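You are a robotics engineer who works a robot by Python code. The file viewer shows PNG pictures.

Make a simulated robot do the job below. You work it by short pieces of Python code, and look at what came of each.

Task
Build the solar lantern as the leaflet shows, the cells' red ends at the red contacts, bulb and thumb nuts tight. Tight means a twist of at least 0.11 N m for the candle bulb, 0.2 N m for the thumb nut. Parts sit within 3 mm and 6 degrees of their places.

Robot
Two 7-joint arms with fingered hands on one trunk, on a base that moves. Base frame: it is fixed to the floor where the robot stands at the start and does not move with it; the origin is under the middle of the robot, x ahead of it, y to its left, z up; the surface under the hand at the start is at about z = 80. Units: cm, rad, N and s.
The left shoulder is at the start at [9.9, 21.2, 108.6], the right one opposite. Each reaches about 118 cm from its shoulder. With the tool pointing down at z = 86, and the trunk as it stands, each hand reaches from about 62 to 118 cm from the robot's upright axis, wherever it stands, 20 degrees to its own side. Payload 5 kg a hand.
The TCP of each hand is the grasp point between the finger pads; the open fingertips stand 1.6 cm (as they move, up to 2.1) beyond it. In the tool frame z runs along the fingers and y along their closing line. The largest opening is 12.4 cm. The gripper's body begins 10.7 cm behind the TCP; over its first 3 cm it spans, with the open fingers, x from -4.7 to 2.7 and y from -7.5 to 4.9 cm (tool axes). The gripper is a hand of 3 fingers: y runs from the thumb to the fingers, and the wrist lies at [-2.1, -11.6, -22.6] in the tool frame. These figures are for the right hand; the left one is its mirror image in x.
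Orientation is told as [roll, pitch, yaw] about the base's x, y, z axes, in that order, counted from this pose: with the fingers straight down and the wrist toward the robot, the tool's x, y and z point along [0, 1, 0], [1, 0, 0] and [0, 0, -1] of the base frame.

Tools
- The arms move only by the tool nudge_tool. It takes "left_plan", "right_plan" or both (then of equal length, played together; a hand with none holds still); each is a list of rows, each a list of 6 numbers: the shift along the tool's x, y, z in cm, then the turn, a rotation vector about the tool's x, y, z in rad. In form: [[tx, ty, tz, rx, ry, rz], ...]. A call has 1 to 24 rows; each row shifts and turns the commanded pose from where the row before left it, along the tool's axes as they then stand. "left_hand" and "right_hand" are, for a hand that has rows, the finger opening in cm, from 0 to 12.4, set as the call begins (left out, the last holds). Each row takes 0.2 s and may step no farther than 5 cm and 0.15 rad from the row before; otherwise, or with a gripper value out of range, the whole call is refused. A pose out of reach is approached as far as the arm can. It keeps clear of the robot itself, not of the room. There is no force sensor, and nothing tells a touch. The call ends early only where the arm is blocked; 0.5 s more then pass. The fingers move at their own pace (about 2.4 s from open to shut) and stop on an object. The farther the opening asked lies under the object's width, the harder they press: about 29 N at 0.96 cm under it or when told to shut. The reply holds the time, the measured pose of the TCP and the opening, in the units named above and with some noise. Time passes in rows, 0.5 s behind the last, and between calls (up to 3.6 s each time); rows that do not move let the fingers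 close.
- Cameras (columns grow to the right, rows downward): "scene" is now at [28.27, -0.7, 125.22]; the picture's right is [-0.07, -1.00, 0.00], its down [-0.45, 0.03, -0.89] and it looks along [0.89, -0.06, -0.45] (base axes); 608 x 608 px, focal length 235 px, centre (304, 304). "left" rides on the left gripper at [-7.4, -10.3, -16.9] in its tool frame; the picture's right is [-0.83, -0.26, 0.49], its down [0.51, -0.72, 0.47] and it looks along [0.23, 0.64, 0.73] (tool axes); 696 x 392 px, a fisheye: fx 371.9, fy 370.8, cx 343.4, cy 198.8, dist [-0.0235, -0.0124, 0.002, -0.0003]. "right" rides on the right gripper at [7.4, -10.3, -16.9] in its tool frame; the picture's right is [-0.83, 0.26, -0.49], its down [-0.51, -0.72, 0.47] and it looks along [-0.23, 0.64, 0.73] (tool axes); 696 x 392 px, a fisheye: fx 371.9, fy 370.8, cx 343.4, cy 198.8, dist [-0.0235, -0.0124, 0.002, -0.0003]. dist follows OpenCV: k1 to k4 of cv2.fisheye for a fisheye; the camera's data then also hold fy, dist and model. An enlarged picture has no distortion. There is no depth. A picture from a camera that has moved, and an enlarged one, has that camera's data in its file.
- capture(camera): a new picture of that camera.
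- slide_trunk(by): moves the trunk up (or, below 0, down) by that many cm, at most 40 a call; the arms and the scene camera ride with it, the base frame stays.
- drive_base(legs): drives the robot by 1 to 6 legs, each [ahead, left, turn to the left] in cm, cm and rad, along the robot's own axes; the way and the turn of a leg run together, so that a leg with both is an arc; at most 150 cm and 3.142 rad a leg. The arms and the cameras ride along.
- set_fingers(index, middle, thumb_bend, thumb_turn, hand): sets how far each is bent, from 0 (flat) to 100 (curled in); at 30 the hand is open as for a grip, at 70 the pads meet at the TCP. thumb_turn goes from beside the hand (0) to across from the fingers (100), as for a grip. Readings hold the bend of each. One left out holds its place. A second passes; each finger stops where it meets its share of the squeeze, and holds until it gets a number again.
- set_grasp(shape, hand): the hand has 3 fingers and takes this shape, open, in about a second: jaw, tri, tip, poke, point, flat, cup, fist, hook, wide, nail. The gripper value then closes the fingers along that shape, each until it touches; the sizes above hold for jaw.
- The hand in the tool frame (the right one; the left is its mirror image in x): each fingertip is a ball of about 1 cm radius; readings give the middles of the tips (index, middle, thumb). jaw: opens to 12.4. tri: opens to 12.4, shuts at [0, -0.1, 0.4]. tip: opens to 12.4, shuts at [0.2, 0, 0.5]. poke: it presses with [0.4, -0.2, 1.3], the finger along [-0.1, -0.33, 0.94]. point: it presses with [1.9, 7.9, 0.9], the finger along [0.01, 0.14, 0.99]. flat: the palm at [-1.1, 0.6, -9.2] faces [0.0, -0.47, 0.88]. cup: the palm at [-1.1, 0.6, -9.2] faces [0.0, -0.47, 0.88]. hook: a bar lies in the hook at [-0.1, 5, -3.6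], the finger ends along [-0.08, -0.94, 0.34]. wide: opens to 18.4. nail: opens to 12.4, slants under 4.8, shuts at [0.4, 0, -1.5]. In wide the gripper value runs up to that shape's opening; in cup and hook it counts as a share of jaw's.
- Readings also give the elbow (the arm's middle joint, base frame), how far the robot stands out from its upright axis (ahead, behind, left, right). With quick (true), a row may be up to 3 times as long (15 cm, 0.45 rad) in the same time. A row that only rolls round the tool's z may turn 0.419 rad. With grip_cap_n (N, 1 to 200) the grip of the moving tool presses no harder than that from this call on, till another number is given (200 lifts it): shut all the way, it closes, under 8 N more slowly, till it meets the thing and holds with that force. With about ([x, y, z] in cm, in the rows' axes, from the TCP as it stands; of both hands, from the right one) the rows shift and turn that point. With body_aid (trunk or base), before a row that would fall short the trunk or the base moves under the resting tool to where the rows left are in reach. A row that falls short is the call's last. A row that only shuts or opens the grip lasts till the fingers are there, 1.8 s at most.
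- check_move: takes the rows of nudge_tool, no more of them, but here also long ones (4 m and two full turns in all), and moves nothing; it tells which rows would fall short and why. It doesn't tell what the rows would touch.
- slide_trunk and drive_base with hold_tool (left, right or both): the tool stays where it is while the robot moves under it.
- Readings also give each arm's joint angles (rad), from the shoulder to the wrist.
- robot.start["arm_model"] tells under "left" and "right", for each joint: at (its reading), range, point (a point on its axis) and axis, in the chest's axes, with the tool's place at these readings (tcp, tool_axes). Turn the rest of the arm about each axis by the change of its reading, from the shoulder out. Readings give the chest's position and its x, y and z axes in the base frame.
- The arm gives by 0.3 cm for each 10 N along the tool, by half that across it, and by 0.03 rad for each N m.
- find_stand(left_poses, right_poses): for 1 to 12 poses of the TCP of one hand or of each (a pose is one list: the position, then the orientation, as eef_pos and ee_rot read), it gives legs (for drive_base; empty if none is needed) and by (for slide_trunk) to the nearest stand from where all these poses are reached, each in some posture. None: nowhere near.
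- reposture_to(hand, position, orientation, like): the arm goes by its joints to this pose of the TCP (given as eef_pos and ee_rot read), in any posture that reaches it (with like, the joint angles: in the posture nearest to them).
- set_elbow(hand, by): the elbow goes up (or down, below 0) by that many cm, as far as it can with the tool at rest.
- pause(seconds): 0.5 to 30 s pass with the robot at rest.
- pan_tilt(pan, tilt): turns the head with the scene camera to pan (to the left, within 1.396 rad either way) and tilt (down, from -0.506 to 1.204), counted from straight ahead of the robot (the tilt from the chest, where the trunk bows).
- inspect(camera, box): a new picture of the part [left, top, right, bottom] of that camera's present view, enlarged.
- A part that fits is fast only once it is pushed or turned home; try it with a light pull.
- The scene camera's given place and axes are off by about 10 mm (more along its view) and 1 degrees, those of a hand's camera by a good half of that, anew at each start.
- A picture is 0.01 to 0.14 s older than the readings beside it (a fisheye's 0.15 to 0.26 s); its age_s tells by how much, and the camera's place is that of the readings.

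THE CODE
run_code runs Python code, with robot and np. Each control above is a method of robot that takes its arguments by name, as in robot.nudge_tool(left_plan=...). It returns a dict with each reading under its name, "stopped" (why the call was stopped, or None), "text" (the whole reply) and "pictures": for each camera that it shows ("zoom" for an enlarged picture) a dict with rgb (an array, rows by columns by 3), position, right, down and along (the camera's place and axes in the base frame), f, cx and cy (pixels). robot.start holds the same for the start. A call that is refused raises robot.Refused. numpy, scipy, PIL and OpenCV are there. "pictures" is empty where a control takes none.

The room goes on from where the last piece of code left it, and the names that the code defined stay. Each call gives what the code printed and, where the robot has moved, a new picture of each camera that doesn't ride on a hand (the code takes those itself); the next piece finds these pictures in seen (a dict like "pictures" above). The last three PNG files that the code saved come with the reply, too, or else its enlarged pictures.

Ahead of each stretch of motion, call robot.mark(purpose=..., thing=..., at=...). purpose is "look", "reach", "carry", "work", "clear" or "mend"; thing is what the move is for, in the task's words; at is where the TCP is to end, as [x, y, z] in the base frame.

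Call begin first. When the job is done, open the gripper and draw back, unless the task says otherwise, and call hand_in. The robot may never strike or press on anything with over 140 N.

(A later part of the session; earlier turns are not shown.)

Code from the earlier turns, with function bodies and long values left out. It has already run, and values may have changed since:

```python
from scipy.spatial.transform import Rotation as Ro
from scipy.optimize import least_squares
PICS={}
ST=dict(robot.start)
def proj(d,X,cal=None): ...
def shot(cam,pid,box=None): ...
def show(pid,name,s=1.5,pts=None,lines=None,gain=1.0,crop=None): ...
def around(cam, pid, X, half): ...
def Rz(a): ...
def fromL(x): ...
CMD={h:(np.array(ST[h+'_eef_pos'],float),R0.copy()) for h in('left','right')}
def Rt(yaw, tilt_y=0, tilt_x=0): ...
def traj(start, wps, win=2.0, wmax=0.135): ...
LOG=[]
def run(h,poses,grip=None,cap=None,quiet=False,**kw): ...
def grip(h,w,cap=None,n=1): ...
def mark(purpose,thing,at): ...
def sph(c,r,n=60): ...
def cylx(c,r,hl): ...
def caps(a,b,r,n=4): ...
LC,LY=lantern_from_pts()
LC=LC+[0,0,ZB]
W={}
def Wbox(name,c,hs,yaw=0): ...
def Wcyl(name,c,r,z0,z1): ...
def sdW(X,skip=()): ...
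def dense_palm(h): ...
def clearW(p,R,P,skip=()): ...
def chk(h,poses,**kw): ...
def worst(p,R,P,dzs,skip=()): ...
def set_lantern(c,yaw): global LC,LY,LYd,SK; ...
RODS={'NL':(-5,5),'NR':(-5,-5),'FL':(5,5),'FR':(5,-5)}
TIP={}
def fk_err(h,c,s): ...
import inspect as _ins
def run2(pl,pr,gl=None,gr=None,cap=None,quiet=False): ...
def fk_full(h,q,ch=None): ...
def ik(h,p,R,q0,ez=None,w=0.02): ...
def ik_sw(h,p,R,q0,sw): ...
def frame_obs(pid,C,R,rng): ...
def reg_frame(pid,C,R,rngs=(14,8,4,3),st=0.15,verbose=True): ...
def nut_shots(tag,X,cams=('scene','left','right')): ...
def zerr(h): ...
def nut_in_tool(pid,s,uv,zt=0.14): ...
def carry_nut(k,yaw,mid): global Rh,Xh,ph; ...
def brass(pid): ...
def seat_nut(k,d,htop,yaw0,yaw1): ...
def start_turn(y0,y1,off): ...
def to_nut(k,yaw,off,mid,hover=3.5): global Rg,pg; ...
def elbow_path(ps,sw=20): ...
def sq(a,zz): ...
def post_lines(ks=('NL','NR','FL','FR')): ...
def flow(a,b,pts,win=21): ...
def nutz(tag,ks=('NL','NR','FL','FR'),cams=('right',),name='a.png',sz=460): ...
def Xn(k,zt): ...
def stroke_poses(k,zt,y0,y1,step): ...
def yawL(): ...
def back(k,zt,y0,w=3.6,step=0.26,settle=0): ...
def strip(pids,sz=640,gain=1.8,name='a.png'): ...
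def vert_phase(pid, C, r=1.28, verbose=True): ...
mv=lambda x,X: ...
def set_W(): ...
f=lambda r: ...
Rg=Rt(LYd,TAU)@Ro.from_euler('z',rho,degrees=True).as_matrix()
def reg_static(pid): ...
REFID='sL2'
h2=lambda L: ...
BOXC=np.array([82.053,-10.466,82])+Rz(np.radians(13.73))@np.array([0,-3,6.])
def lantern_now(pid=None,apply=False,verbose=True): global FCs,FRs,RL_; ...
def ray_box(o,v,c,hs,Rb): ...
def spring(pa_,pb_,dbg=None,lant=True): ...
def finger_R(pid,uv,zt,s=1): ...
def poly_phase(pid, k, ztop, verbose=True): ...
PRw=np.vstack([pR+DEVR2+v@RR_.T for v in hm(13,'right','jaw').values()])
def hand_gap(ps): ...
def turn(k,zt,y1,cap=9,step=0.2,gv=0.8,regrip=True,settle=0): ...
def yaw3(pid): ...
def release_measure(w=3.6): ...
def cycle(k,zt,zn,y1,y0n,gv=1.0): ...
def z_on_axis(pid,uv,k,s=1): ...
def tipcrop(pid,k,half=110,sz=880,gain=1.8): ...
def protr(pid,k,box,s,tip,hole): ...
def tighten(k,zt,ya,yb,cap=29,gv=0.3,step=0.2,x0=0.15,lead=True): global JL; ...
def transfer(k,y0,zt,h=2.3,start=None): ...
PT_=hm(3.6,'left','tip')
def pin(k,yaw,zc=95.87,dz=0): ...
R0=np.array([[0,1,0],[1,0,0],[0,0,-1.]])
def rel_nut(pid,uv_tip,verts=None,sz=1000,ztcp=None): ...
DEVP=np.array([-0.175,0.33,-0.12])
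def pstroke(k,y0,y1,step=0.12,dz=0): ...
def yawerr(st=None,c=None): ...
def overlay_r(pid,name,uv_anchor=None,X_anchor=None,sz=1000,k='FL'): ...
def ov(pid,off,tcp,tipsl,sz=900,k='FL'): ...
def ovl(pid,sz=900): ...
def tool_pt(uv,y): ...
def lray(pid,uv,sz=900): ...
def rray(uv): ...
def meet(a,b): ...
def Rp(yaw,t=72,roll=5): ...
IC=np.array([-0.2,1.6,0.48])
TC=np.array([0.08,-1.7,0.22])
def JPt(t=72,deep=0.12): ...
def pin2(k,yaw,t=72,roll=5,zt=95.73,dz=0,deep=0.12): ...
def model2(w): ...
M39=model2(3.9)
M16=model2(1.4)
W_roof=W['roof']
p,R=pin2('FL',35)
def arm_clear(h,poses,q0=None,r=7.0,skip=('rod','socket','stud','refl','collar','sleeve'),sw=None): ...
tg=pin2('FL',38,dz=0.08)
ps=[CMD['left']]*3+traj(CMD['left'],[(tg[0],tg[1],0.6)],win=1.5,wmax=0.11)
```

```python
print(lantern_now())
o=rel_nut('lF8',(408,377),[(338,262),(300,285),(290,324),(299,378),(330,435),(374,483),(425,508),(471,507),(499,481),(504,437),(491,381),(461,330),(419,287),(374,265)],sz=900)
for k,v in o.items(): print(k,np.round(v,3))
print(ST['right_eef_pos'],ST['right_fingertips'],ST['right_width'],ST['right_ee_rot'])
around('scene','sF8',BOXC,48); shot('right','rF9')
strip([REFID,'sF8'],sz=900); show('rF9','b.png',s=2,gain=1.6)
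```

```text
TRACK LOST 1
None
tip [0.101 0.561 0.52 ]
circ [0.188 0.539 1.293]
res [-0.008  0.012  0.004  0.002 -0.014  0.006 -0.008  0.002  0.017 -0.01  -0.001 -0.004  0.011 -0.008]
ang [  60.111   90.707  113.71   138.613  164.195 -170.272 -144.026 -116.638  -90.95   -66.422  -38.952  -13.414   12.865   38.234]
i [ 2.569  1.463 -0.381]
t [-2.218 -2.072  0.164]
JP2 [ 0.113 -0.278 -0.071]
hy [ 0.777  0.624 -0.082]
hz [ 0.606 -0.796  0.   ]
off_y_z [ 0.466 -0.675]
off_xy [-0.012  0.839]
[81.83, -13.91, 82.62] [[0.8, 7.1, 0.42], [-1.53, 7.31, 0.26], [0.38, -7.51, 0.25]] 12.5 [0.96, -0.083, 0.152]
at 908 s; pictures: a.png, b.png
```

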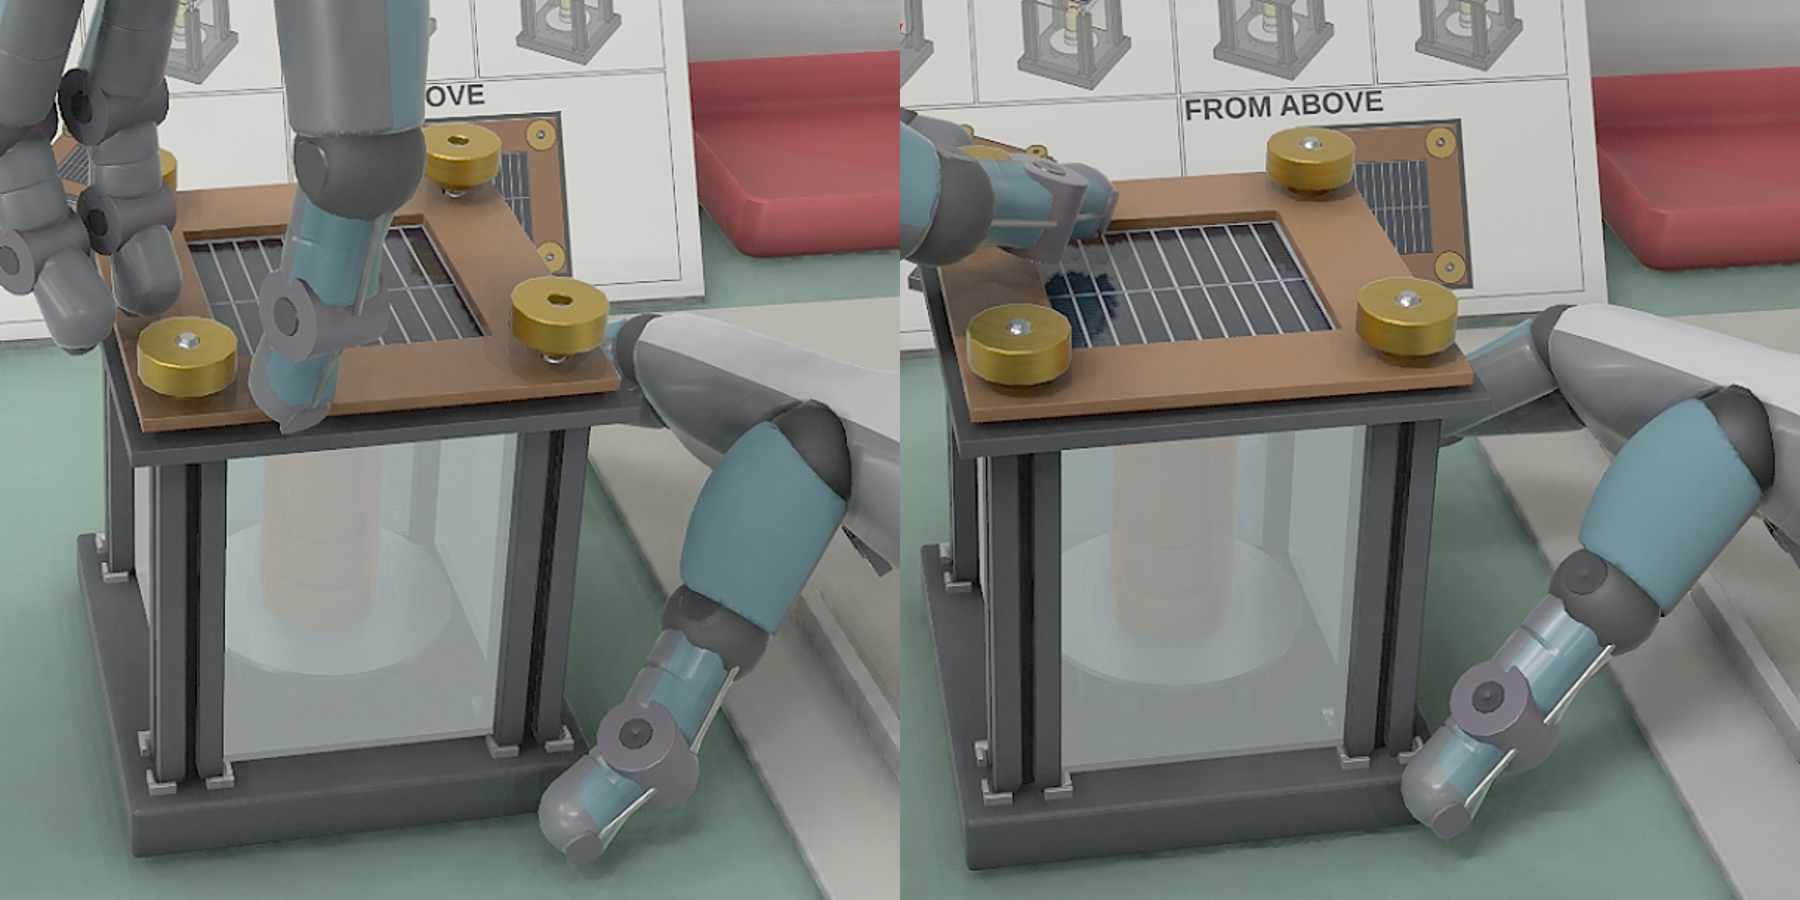

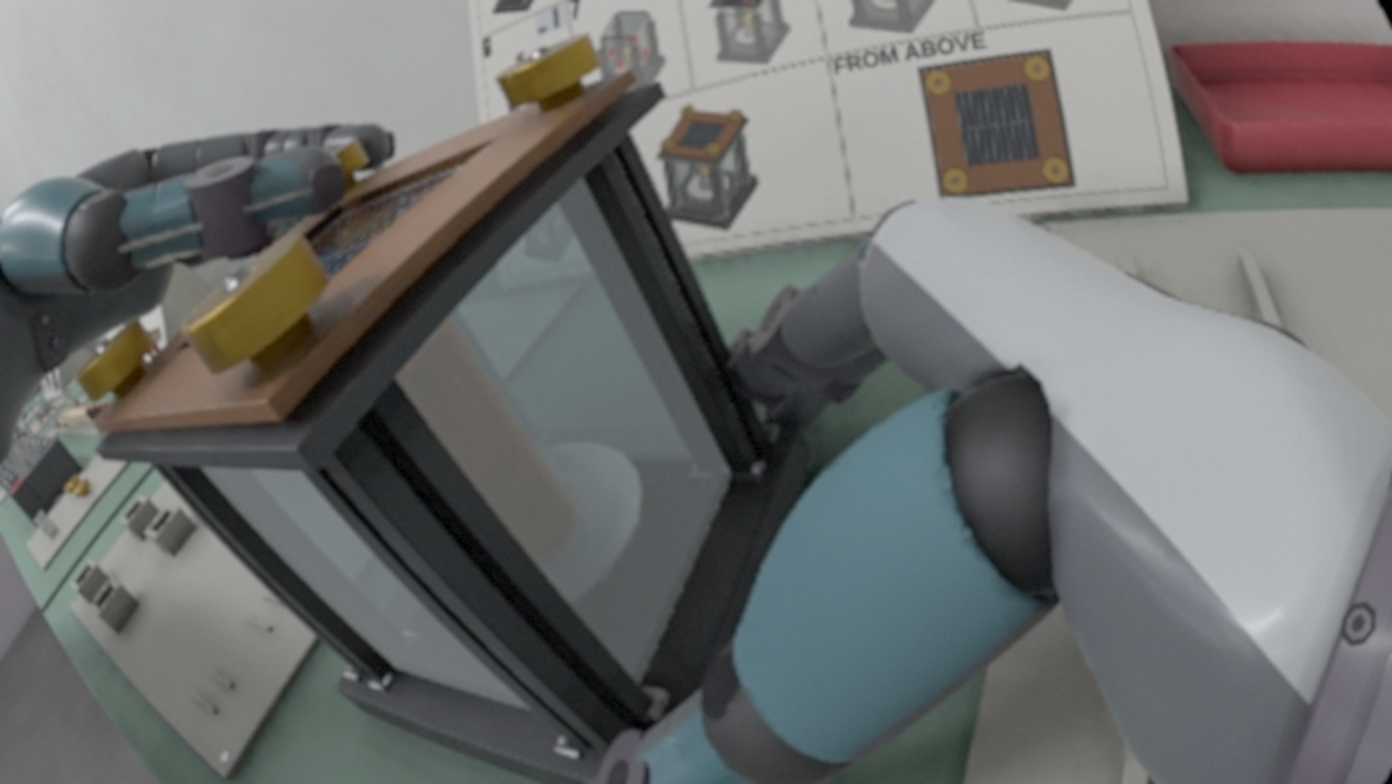

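```python
print(RODS, LC, LY)
print(reg_static('sF8'))
s=900/PICS['sF8']['rgb'].shape[1]
pts={k:np.array([*TIP[k][:2],96.26]) for k in TIP}
for n,(a,b) in {'nl':(-1,1),'nr':(-1,-1),'fl':(1,1)}.items():
    for z in (80.25,82.0): pts[n+str(int(z))]=np.r_[(LC+Rz(LY)@np.array([6.75*a,6.75*b,0]))[:2],z]
show('sF8','a.png',s=1400/PICS['sF8']['rgb'].shape[1],pts=pts,gain=1.8)
print([ (round(s_['time_s']),s_['chest position'],s_['right_eef_pos'],s_['right_fingertips'],s_['robot x, y, heading']) for h,c,s_ in LOG[-8:]])
```

```text
{'NL': (-5, 5), 'NR': (-5, -5), 'FL': (5, 5), 'FR': (5, -5)} [81.276 -8.72  82.   ] 0.1365191817107235
(np.int64(11), array([-0.009, -0.025]))
[(882, [8.94, -0.06, 107.27], [82.03, -14.03, 82.32], [[0.76, 7.49, 0.13], [-1.5, 7.39, 0.5], [0.06, -7.48, 0.1]], [-0.17, -0.19, -0.003]), (888, [8.89, 0.04, 107.15], [81.85, -13.97, 82.32], [[0.8, 7.14, 0.35], [-1.48, 7.45, 0.39], [0.06, -7.48, 0.1]], [-0.17, -0.19, -0.003]), (894, [8.79, -0.03, 107.34], [81.86, -13.86, 82.44], [[0.8, 7.14, 0.35], [-1.5, 7.38, 0.24], [0.08, -7.41, 0.23]], [-0.17, -0.19, -0.003]), (896, [8.86, 0.04, 107.17], [81.88, -13.85, 82.44], [[0.83, 7.21, 0.3], [-1.5, 7.38, 0.24], [0.08, -7.41, 0.23]], [-0.17, -0.19, -0.003]), (901, [8.81, -0.03, 107.3], [81.88, -13.88, 82.47], [[0.84, 7.08, 0.29], [-1.54, 7.38, 0.34], [0.08, -7.41, 0.23]], [-0.17, -0.19, -0.003]), (902, [8.82, -0.03, 107.29], [81.9, -13.9, 82.48], [[0.77, 7.21, 0.32], [-1.54, 7.38, 0.34], [0.09, -7.5, 0.1]], [-0.17, -0.19, -0.003]), (904, [8.93, -0.09, 107.35], [81.74, -13.85, 82.36], [[0.74, 7.4, 0.28], [-1.51, 7.51, 0.33], [0.07, -7.37, 0.22]], [-0.17, -0.2, -0.003]), (908, [8.79, -0.09, 107.08], [81.83, -13.91, 82.62], [[0.8, 7.1, 0.42], [-1.53, 7.31, 0.26], [0.38, -7.51, 0.25]], [-0.17, -0.19, -0.003])]
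at 908 s; pictures: a.png
```

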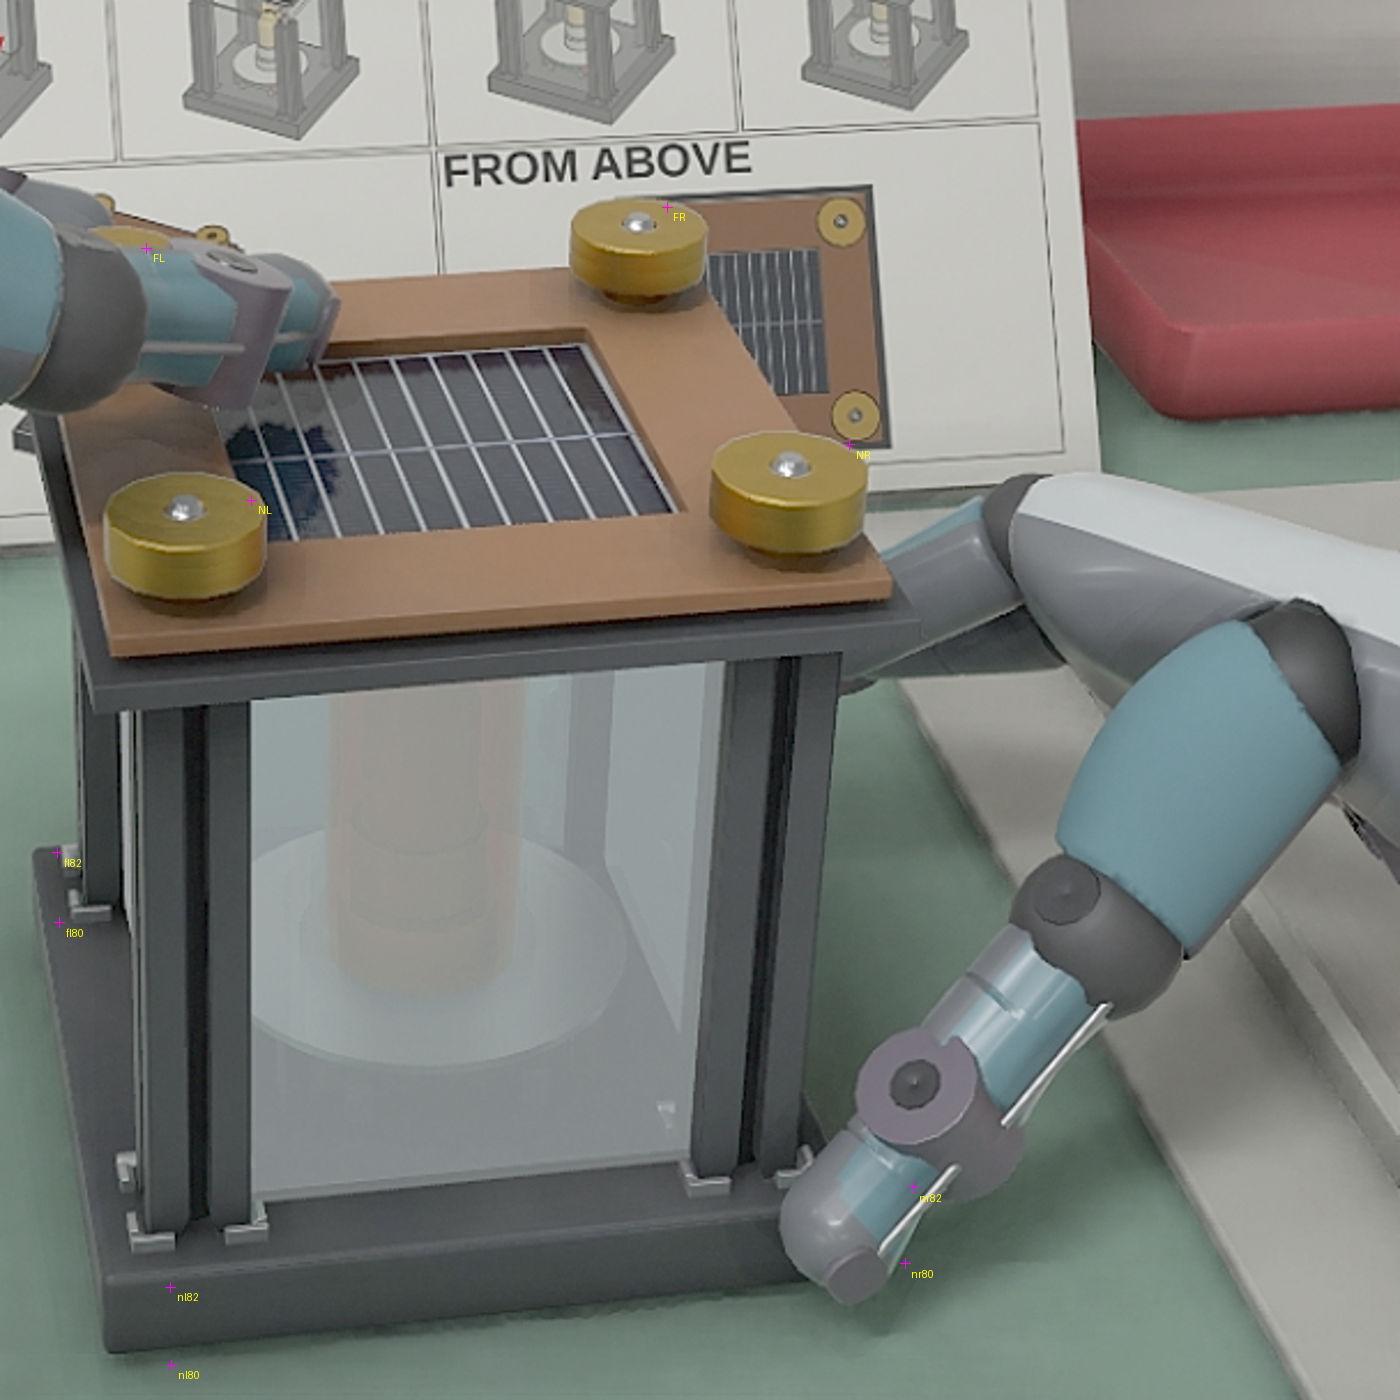

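```python
def fit6(pid,obs,sz=1400,free=6):
    s=sz/PICS[pid]['rgb'].shape[1]; Xl=np.array([o[0] for o in obs],float); U=np.array([o[1] for o in obs],float)
    def f(x):
        x=np.r_[x,np.zeros(6-len(x))]; R=Ro.from_rotvec([x[4],x[5],0]).as_matrix()@Rz(x[2]); return (proj(pid,np.array([x[0],x[1],80.25+x[3]])+Xl@R.T)*s-U).ravel()
    q=least_squares(f,np.r_[LC[:2],LY,0,0,0][:free]); x=q.x.copy(); x[2]=np.degrees(x[2]); x[4:]=np.degrees(x[4:]); return x.round(2),q.fun.round(1)
obs=[((-5,5,16.01),(183,501)),((-5,-5,16.01),(790,458)),((5,-5,16.01),(639,216)),((-6.75,6.75,0),(108,1353)),((-6.75,6.75,1.75),(106,1277)),((6.75,6.75,1.75),(33,850))]
print(fit6('sF8',obs)); print(fit6('sF8',obs,free=3)); print(fit6('sF8',obs,free=4))
prev=[k for k in PICS if k.startswith('sT')][-2]; print(prev,PICS[prev]['st']['time_s'])
show(prev,'a.png',s=1400/PICS[prev]['rgb'].shape[1],pts=pts,gain=1.8)
```

```text
(array([81.59, -7.95,  5.16, -0.25, -0.08,  0.1 ]), array([ 2. , -1.3, -1.8, -1. , -1.1,  1.7, -0.3,  2.7, -0.2,  1. ,  1.4, -3.4]))
(array([81.25, -7.91,  5.16]), array([ 1.5, -4. ,  2.5, -3.3,  1.6, -2.7, -2.6,  5.6, -2.4,  3.5, -0.9, -4.9]))
(array([81.61, -7.93,  5.22, -0.25]), array([ 2.8, -0.8, -1.1, -0.2, -1. ,  1.6, -0.8,  2.4, -0.6,  0.9,  0.4, -4.4]))
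sT625 887.9
at 908 s; pictures: a.png
```

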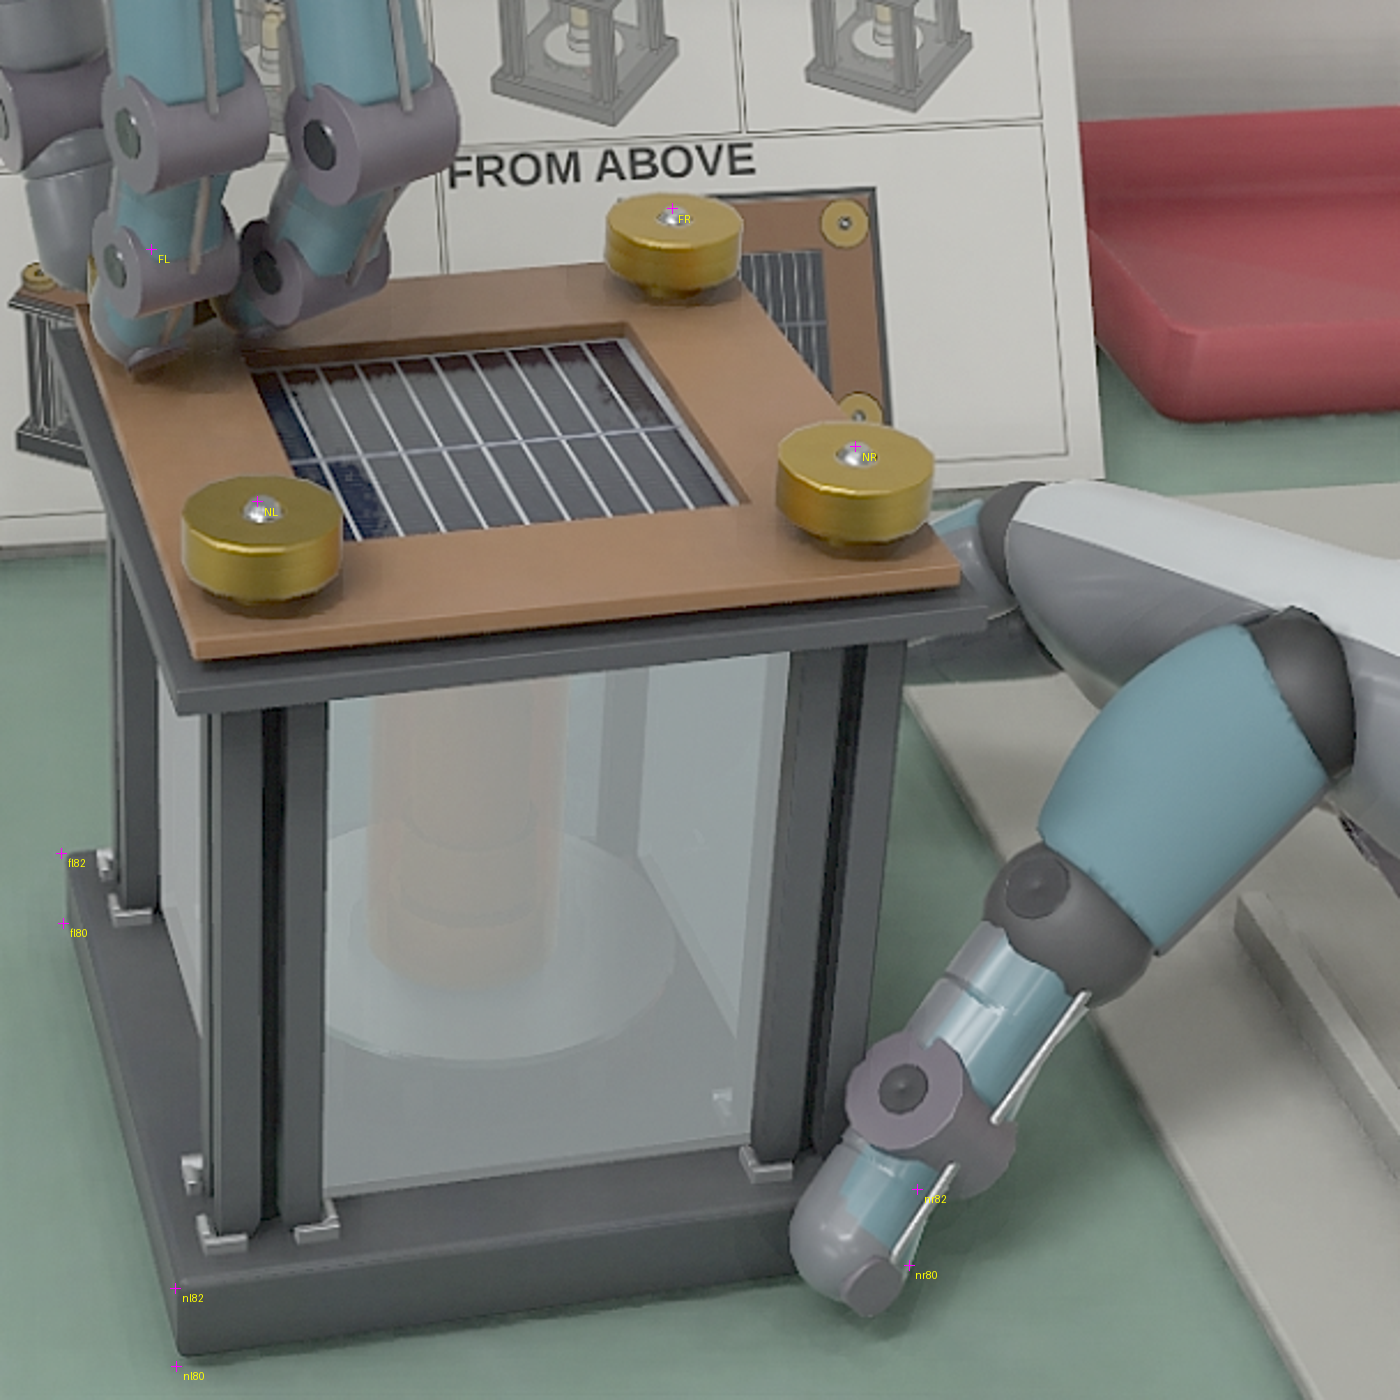

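```python
def relocate(c,yaw):
    set_lantern(c,yaw); set_W()
    for k in TIP: Wcyl('nutOn'+k,TIP[k],1.29,94.7,96.26)
    Wbox('roof',[LC[0],LC[1],93.8],[6.76,6.76,0.3],LY); Wbox('frame',[LC[0],LC[1],94.38],[6.3,6.3,0.3],LY)
obs0=[((-5,5,16.01),(262,503)),((-5,-5,16.01),(855,447)),((5,-5,16.01),(674,210)),((-6.75,6.75,0),(181,1356)),((-6.75,6.75,1.75),(179,1281)),((6.75,6.75,1.75),(68,852))]
x0,_=fit6(prev,obs0,free=3); x1,_=fit6('sF8',obs,free=3); print(x0,x1)
LCold=LC.copy(); LYold=LY
relocate(LC[:2]+(x1-x0)[:2],LY+np.radians((x1-x0)[2])); print(LC,np.degrees(LY),TIP)
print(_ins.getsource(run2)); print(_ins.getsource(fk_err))
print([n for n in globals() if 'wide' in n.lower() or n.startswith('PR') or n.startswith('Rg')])
pr,Rr=CMD['right']; print(fk_err('right',CMD['right'],ST))
Rn=Ro.from_euler('xyz',ST['right_ee_rot']).as_matrix()@R0
for n,t in zip('imt',ST['right_fingertips']): print(n,(Rz(LY).T@(np.array(ST['right_eef_pos'])+Rn@np.array(t)-LC)).round(2))
```

```text
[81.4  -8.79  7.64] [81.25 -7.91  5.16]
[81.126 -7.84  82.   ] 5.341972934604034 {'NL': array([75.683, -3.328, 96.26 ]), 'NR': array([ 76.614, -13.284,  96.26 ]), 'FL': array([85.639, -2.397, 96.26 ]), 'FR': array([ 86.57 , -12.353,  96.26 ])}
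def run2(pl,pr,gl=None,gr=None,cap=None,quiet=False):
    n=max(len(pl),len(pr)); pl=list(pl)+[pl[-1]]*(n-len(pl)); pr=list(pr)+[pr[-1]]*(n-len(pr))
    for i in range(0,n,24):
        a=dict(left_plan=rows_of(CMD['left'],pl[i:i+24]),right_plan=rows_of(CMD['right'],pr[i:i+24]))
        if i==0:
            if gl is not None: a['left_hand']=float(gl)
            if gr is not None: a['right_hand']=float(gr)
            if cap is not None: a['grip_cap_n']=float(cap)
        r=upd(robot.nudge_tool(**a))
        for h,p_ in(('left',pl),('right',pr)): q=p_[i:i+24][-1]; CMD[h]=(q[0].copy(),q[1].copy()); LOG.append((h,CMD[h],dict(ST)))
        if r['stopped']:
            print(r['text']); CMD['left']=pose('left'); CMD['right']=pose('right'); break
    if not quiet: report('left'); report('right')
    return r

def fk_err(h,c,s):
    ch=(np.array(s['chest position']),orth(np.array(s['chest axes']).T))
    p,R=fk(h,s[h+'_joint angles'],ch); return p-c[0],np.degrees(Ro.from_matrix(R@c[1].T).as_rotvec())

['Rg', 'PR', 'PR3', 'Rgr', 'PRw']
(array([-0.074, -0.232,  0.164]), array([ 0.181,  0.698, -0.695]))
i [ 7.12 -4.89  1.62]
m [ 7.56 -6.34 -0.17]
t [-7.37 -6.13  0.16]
at 908 s; pictures: none, as the robot has not moved
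```

```python
print(type(PRw)); 
if isinstance(PRw,dict):
    for k,v in PRw.items(): print(k,v.min(0).round(1),v.max(0).round(1),len(v))
print(Rg, np.degrees(Ro.from_matrix(Rg@R0.T).as_euler('xyz')))
def modelw(w):
    e=(w-12.4)/2
    it=np.array([0.85,7.1+e,0.35-0.1*e]); iD=np.array([0.95,7.35+e*0.85,-1.55]); iP=np.array([1.15,6.5+e*0.55,-4.7]); iM=np.array([1.6,3.5,-9.8])
    mt=np.array([-1.5,7.2+e,0.35-0.1*e]); mD=np.array([-1.55,7.45+e*0.85,-1.55]); mP=np.array([-1.6,6.5+e*0.55,-4.7]); mM=np.array([-2.0,3.6,-10.3])
    tt_=np.array([0.05,-7.2-e,0.2-0.1*e]); tI=np.array([0,-7.2-e*0.8,-2.5]); tM=np.array([0.2,-6.2-e*0.4,-6.6])
    P={'itip':sph(it,0.95,120),'idist':np.vstack([caps(it,iD,0.86),cylx(iD,0.87,1.12)]),'iprox':np.vstack([caps(iD,iP,0.9),cylx(iP,1.0,1.25),caps(iP,iM,1.15),sph(iM,1.4)]),
       'mtip':sph(mt,0.95,120),'mdist':np.vstack([caps(mt,mD,0.86),cylx(mD,0.87,1.12)]),'mprox':np.vstack([caps(mD,mP,0.9),cylx(mP,1.0,1.25),caps(mP,mM,1.15),sph(mM,1.4)]),
       'ttip':sph(tt_,0.95,120),'tdist':np.vstack([caps(tt_,tI,0.9),cylx(tI,0.9,1.3),caps(tI,tM,1.1),cylx(tM,1.5,1.5)]),
       'tbase':np.vstack([sph([0.7,-5.3,-8.6],2.0,150),sph([1.1,-4.8,-10.3],2.1,150),sph([1.2,-4.2,-12],1.9)])}
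    P['palm']=dense_palm('left')*[-1,1,1]; P['cam']=PT_['cam']*[-1,1,1]; P['wrist']=PT_['wrist']*[-1,1,1]; return P
MW=modelw(12.6)
Rgn=Rz(LY-np.arctan2(Rg[1,1],Rg[0,1]))@Rg
for dep in [-5.5,-4.5,-3.7,-3.0]:
    p=np.r_[fromL([0.1,dep,0])[:2],82.25]
    c=clearW(p,Rgn,MW,()); print(dep,p.round(2),c,[ (Rz(LY).T@(p+Rgn@np.array(t)-LC)).round(2).tolist() for t in ST['right_fingertips']])
    print('   lowest',{k:round((p+v@Rgn.T)[:,2].min(),2) for k,v in MW.items()})
```

```text
<class 'numpy.ndarray'>
[[-0.171  0.982 -0.08 ]
 [ 0.556  0.163  0.815]
 [ 0.814  0.095 -0.574]] [54.818 -5.438  9.411]
-5.5 [ 81.74 -13.31  82.25] {'itip': (0.38, 'pFR'), 'idist': (0.49, 'pFR'), 'iprox': (0.66, 'pFR'), 'mtip': (-0.19, 'base'), 'mdist': (-0.04, 'base'), 'mprox': (0.66, 'base'), 'ttip': (-0.54, 'base'), 'tdist': (-0.42, 'base'), 'tbase': (4.23, 'pNR'), 'palm': (4.95, 'railP2'), 'cam': (8.51, 'roof'), 'wrist': (13.39, 'roof')} [[7.13, -4.7, 1.33], [7.51, -6.17, -0.45], [-7.39, -5.08, -0.3]]
   lowest {'itip': np.float64(82.49), 'idist': np.float64(82.57), 'iprox': np.float64(83.72), 'mtip': np.float64(80.58), 'mdist': np.float64(80.67), 'mprox': np.float64(81.69), 'ttip': np.float64(80.55), 'tdist': np.float64(80.59), 'tbase': np.float64(85.27), 'palm': np.float64(84.4), 'cam': np.float64(91.15), 'wrist': np.float64(86.42)}
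-4.5 [ 81.64 -12.31  82.25] {'itip': (0.46, 'pFR'), 'idist': (0.49, 'pFR'), 'iprox': (0.3, 'pFR'), 'mtip': (-0.19, 'base'), 'mdist': (-0.04, 'base'), 'mprox': (0.32, 'base'), 'ttip': (-0.54, 'base'), 'tdist': (-0.42, 'base'), 'tbase': (3.23, 'pNR'), 'palm': (4.48, 'pFR'), 'cam': (7.73, 'roof'), 'wrist': (12.43, 'roof')} [[7.13, -3.7, 1.33], [7.51, -5.17, -0.45], [-7.39, -4.08, -0.3]]
   lowest {'itip': np.float64(82.49), 'idist': np.float64(82.57), 'iprox': np.float64(83.72), 'mtip': np.float64(80.58), 'mdist': np.float64(80.67), 'mprox': np.float64(81.69), 'ttip': np.float64(80.55), 'tdist': np.float64(80.59), 'tbase': np.float64(85.27), 'palm': np.float64(84.4), 'cam': np.float64(91.15), 'wrist': np.float64(86.42)}
-3.7 [ 81.57 -11.52  82.25] {'itip': (0.56, 'base'), 'idist': (0.53, 'pFR'), 'iprox': (-0.32, 'pFR'), 'mtip': (-0.19, 'base'), 'mdist': (-0.04, 'base'), 'mprox': (0.32, 'base'), 'ttip': (-0.54, 'base'), 'tdist': (-0.42, 'base'), 'tbase': (2.43, 'pNR'), 'palm': (3.68, 'pFR'), 'cam': (7.14, 'roof'), 'wrist': (11.66, 'roof')} [[7.13, -2.9, 1.33], [7.51, -4.37, -0.45], [-7.39, -3.28, -0.3]]
   lowest {'itip': np.float64(82.49), 'idist': np.float64(82.57), 'iprox': np.float64(83.72), 'mtip': np.float64(80.58), 'mdist': np.float64(80.67), 'mprox': np.float64(81.69), 'ttip': np.float64(80.55), 'tdist': np.float64(80.59), 'tbase': np.float64(85.27), 'palm': np.float64(84.4), 'cam': np.float64(91.15), 'wrist': np.float64(86.42)}
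-3.0 [ 81.51 -10.82  82.25] {'itip': (0.56, 'base'), 'idist': (0.62, 'pFR'), 'iprox': (-0.62, 'pFR'), 'mtip': (-0.19, 'base'), 'mdist': (-0.04, 'base'), 'mprox': (0.32, 'base'), 'ttip': (-0.54, 'base'), 'tdist': (-0.42, 'base'), 'tbase': (1.73, 'pNR'), 'palm': (2.98, 'pFR'), 'cam': (6.66, 'roof'), 'wrist': (10.99, 'roof')} [[7.13, -2.2, 1.33], [7.51, -3.67, -0.45], [-7.39, -2.58, -0.3]]
   lowest {'itip': np.float64(82.49), 'idist': np.float64(82.57), 'iprox': np.float64(83.72), 'mtip': np.float64(80.58), 'mdist': np.float64(80.67), 'mprox': np.float64(81.69), 'ttip': np.float64(80.55), 'tdist': np.float64(80.59), 'tbase': np.float64(85.27), 'palm': np.float64(84.4), 'cam': np.float64(91.15), 'wrist': np.float64(86.42)}
at 908 s; pictures: none, as the robot has not moved
```

```python
pl,Rl=CMD['left']; want=(Rl@JPt())[:2]; meas=np.array([0.15,0.55]); print('shift left by',meas-want,' model says',pin2('FL',38,dz=0.08)[0]-pl)
tl=(pl+np.r_[meas-want,0],Rl)
Rgn=Rz(LY+np.radians(2.0)-np.arctan2(Rg[1,1],Rg[0,1]))@Rg
tr_=(np.r_[fromL([0.1,-4.45,0])[:2]+[0.0,0.15],82.15],Rgn); print(tr_[0]-CMD['right'][0])
prs=[CMD['right']]*3+traj(CMD['right'],[(tr_[0],tr_[1],0.6)],win=1.5); pls=traj(CMD['left'],[(tl[0],tl[1],0.3)],win=1.5)
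c=chk('right',prs)
mark('mend','base',tr_[0])
r=run2(pls,prs,gr=14.8)
print(ST['right_fingertips'])
around('scene','sF9',BOXC,48); around('left','lF9',np.array([*TIP['FL'][:2],96.2]),70)
strip(['sF9','lF9'],sz=900)
Rn=Ro.from_euler('xyz',ST['right_ee_rot']).as_matrix()@R0
for n,t in zip('imt',ST['right_fingertips']): print(n,(Rz(LY).T@(np.array(ST['right_eef_pos'])+Rn@np.array(t)-LC)).round(2))
```

```text
shift left by [0.05  0.766]  model says [0.09 0.69 0.  ]
[-0.127  1.689 -0.136]
every row is in reach
right fingertips at the last pose, as now bent (base frame): [[88.6, -10.5, 83.3], [89.1, -11.8, 81.5], [74.2, -12.7, 81.7]]
left t 911.5 pos [85.49 -2.2  95.81] err [-0.185  0.235 -0.115] rot err(deg) [-0.016 -0.105  0.739] w 4.05 stopped None
right t 911.5 pos [ 81.71 -12.15  82.14] err [ 0.07  -0.038 -0.01 ] rot err(deg) [ 0.191 -0.038  0.067] w 14.96 stopped None
[[0.88, 8.28, -0.38], [-1.47, 8.41, -0.33], [0.11, -8.58, -0.42]]
i [ 8.32 -3.86  1.87]
m [ 8.68 -5.16 -0.06]
t [-8.38 -4.93 -0.35]
at 912 s; pictures: scene, a.png
```

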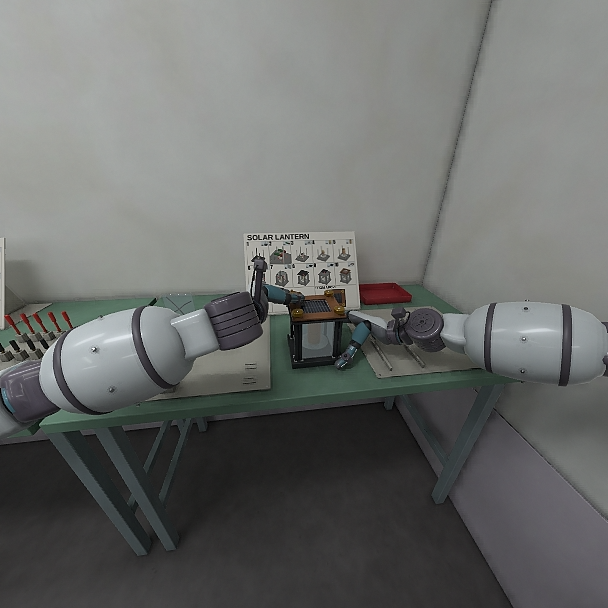

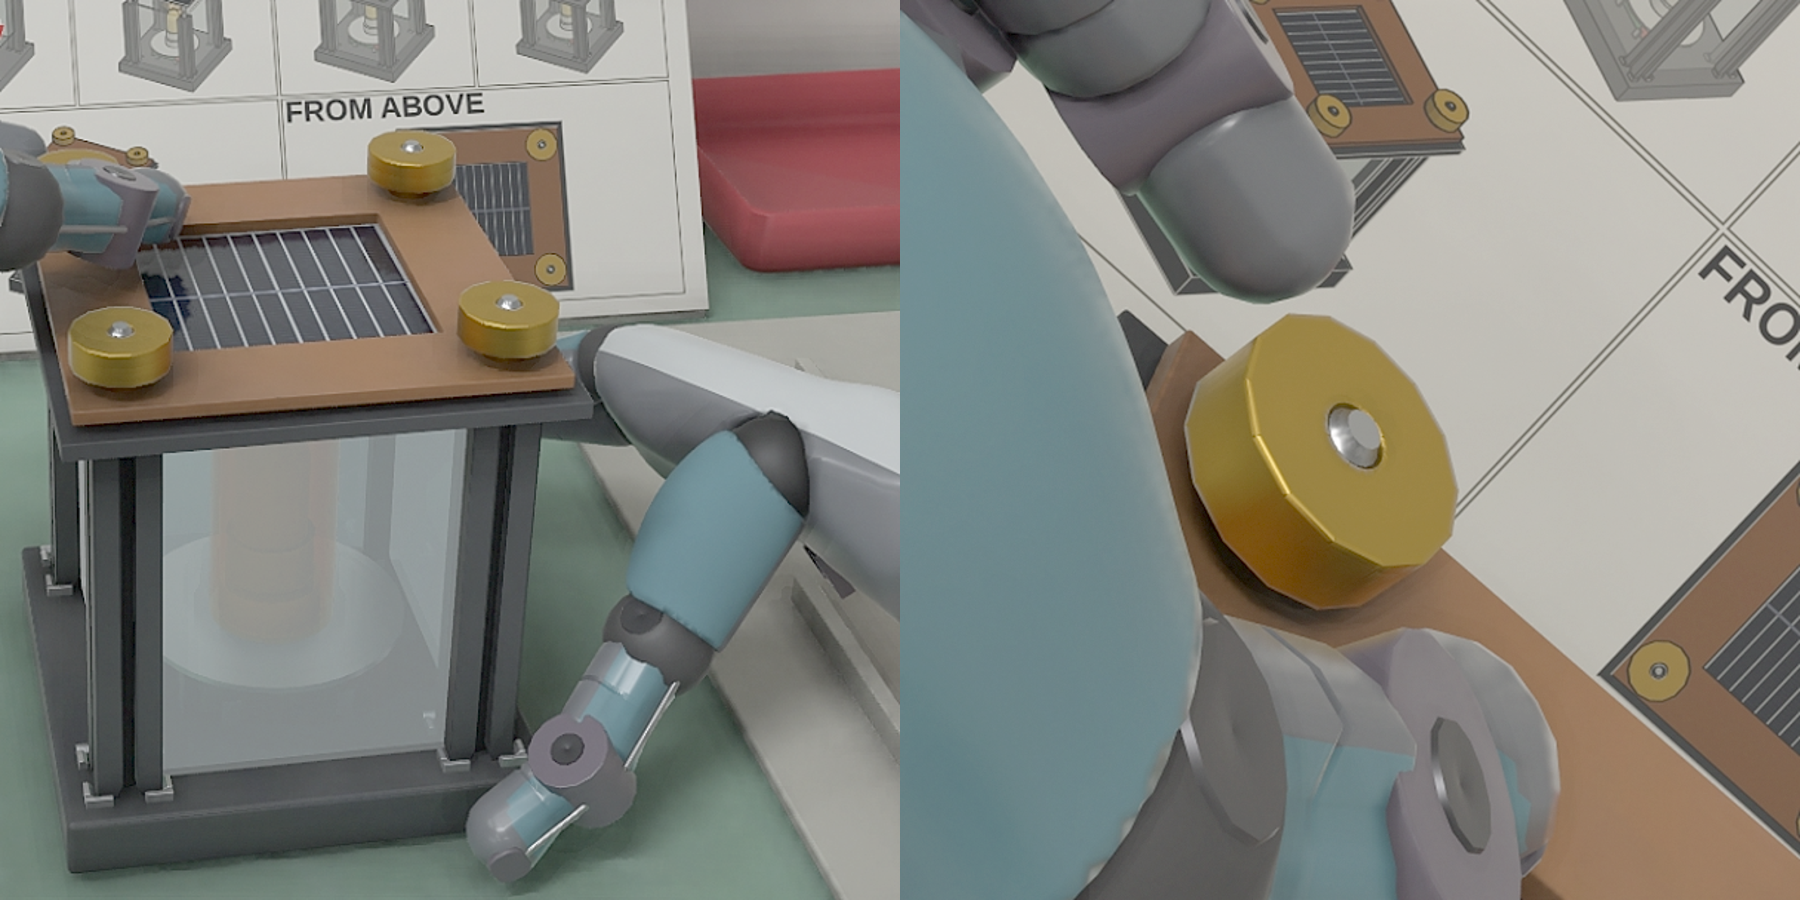

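```python
mark('reach','base',CMD['right'][0]); r=grip('right',12.4,cap=16)
Rn=Ro.from_euler('xyz',ST['right_ee_rot']).as_matrix()@R0
for n,t in zip('imt',ST['right_fingertips']): print(n,(Rz(LY).T@(np.array(ST['right_eef_pos'])+Rn@np.array(t)-LC)).round(2))
around('scene','sF10',BOXC,48); around('left','lF10',np.array([*TIP['FL'][:2],96.2]),70); around('right','rF10',np.array([*TIP['FL'][:2],95.6]),35)
strip(['sF10','lF10'],sz=900); strip(['rF10'],sz=900,name='b.png')
```

```text
right t 912.8 pos [ 81.75 -12.2   82.14] err [ 0.11  -0.088 -0.01 ] rot err(deg) [ 0.247  0.431 -0.267] w 13.3 stopped None
  tips [[0.8, 7.54, 0.13], [-1.57, 7.41, 0.31], [0.1, -7.63, -0.12]] bend [29.0, 29.0, 38.0, 97.0]
i [ 7.65 -3.61  1.38]
m [ 7.74 -4.82 -0.67]
t [-7.39 -4.67 -0.38]
at 913 s; pictures: scene, a.png, b.png
```

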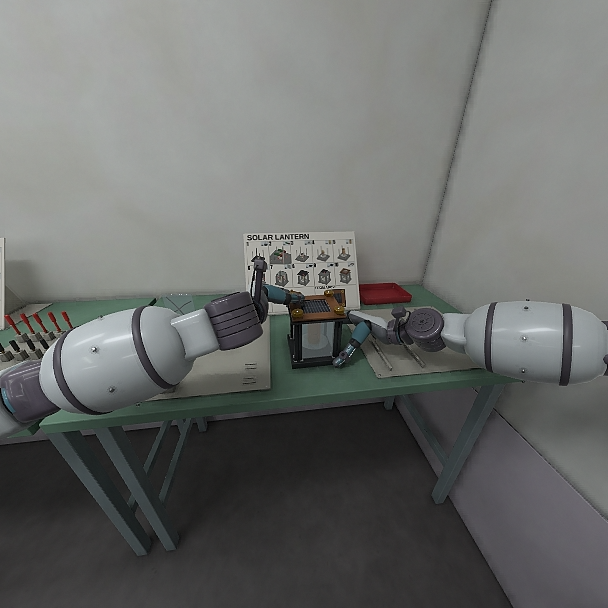

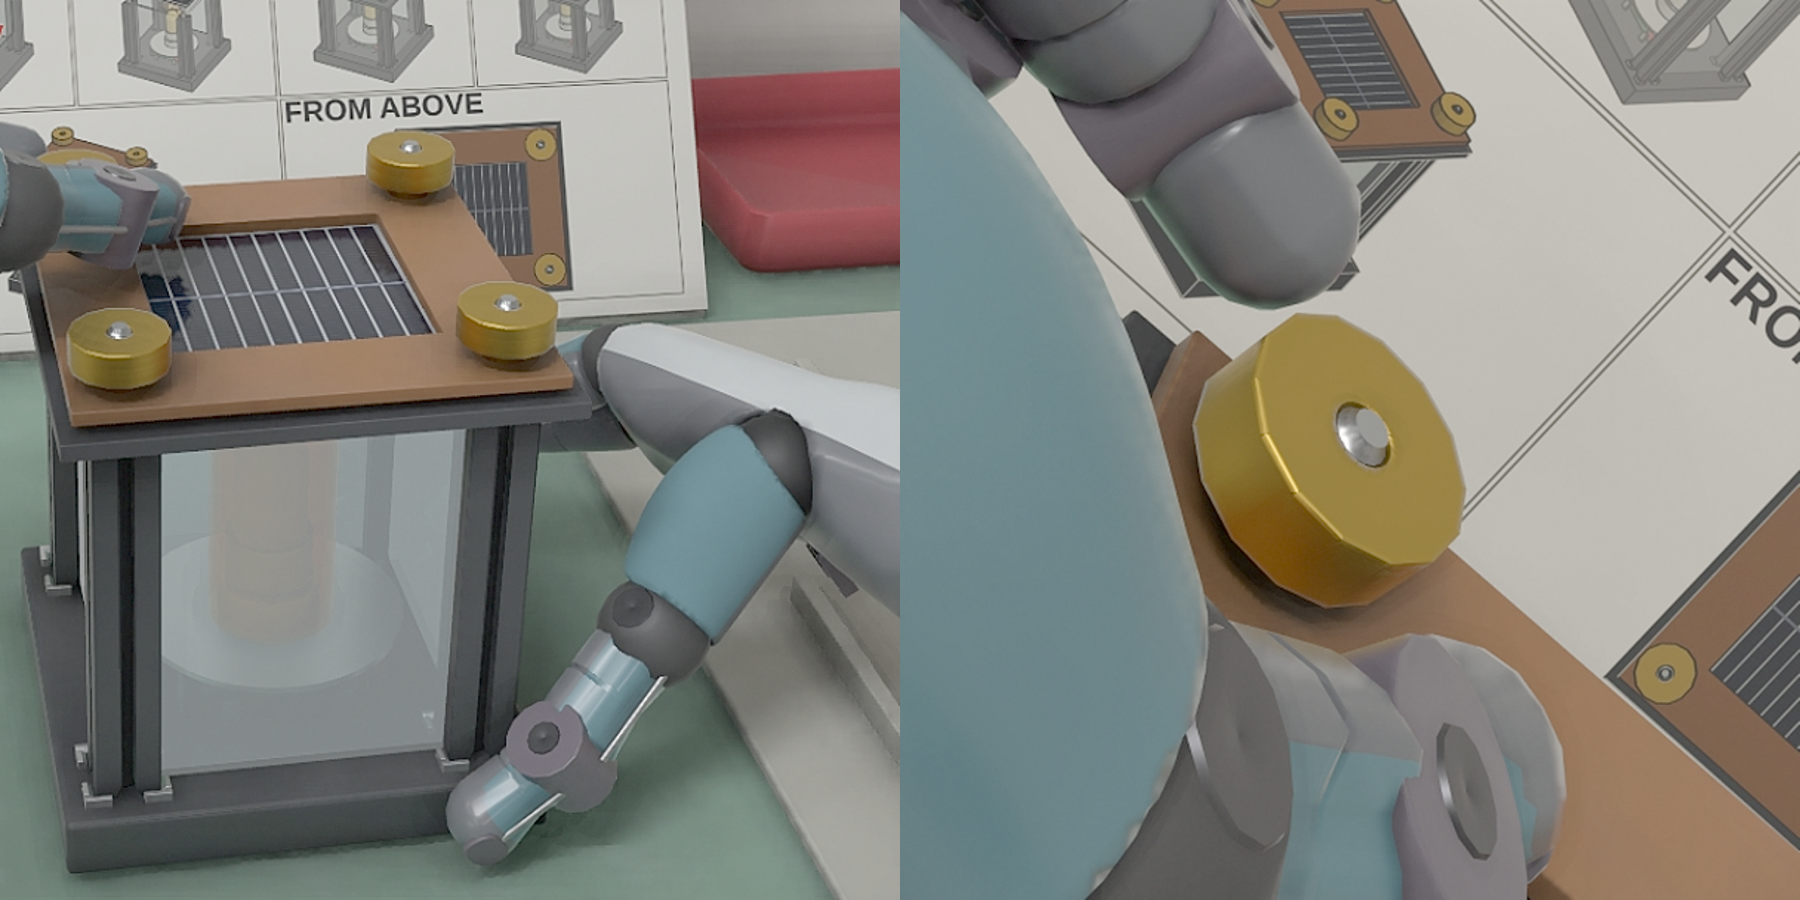

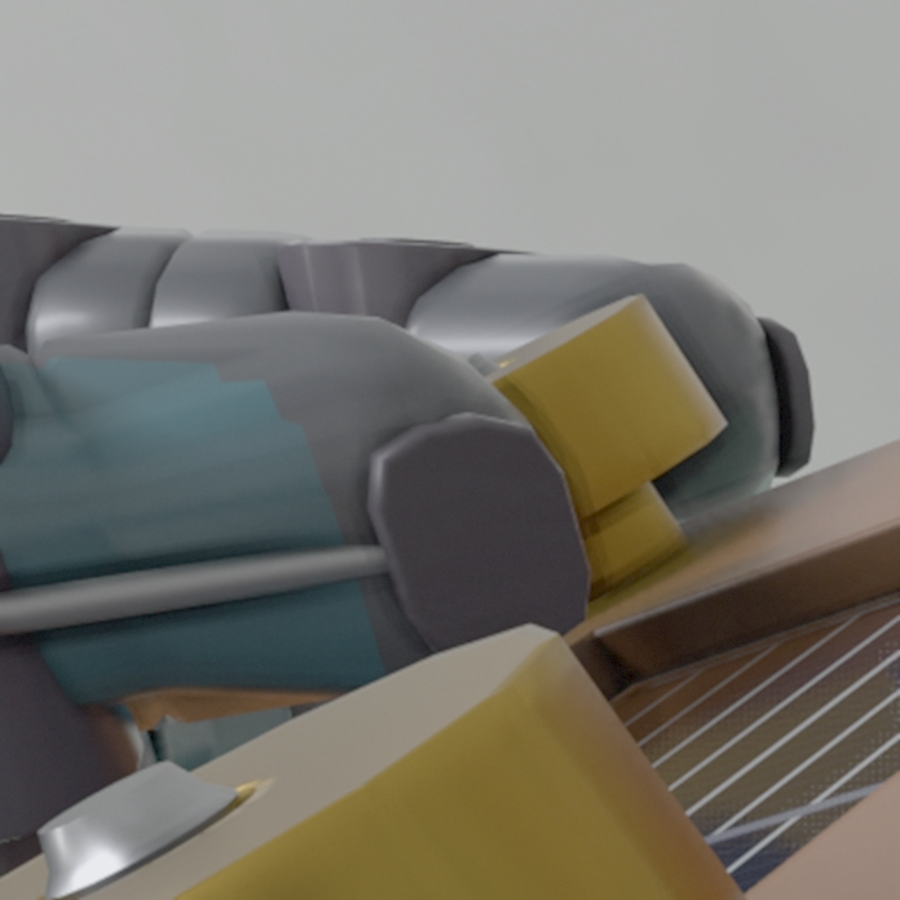

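```python
o=rel_nut('lF10',(472,431),[(397,314),(364,337),(355,377),(365,433),(397,492),(440,539),(490,563),(533,562),(560,535),(565,490),(551,433),(521,379),(479,338),(435,316)],sz=900)
pl,Rl=CMD['left']; print(o['tip'].round(2),o['circ'].round(3),'want',(Rl@JPt()).round(2),'cmd - model',(pl-pin2('FL',38,dz=0.08)[0]).round(2),o['ang'].round(1))
print('free yaw err',yawerr())
e=(o['tip'][:2]+o['circ'][:2])/2-(Rl@JPt())[:2]; print('e',e)
DEVP[:2]=DEVP[:2]-(pl-pin2('FL',38,dz=0.08)[0])[:2]-e*(np.linalg.norm(e)>0.06); print(DEVP)
tg=pin2('FL',38,dz=0.04); mark('work','thumb nut',tg[0])
r=run('left',[tg,tg,tg,tg],grip=0.6,cap=16); print(ST['left_fingertips'],yawerr(),ST['right_width'])
around('left','lF11',np.array([*TIP['FL'][:2],96.2]),70); around('right','rF11',np.array([*TIP['FL'][:2],95.6]),35)
strip(['rF11','lF11'],sz=900)
```

```text
[ 0.23 -0.3   0.44] [ 0.317 -0.312  1.306] want [ 0.1  -0.22 -0.05] cmd - model [-0.04  0.08  0.  ] [  61.7   89.7  112.8  138.3  164.6 -170.4 -144.3 -118.2  -92.4  -67.5  -39.9  -13.4   12.5   37.9]
free yaw err [0.607 0.739]
e [ 0.175 -0.09 ]
[-0.311  0.344 -0.12 ]
left t 914.1 pos [85.7  -2.41 95.66] err [-0.15   0.115 -0.225] rot err(deg) [-0.016 -0.105  0.739] w 2.18 stopped None
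[[-0.35, 1.81, 0.57], [1.26, -0.4, -6.19], [-0.06, -2.01, 0.34]] [0.729 0.739] 13.21
at 914 s; pictures: scene, a.png
```

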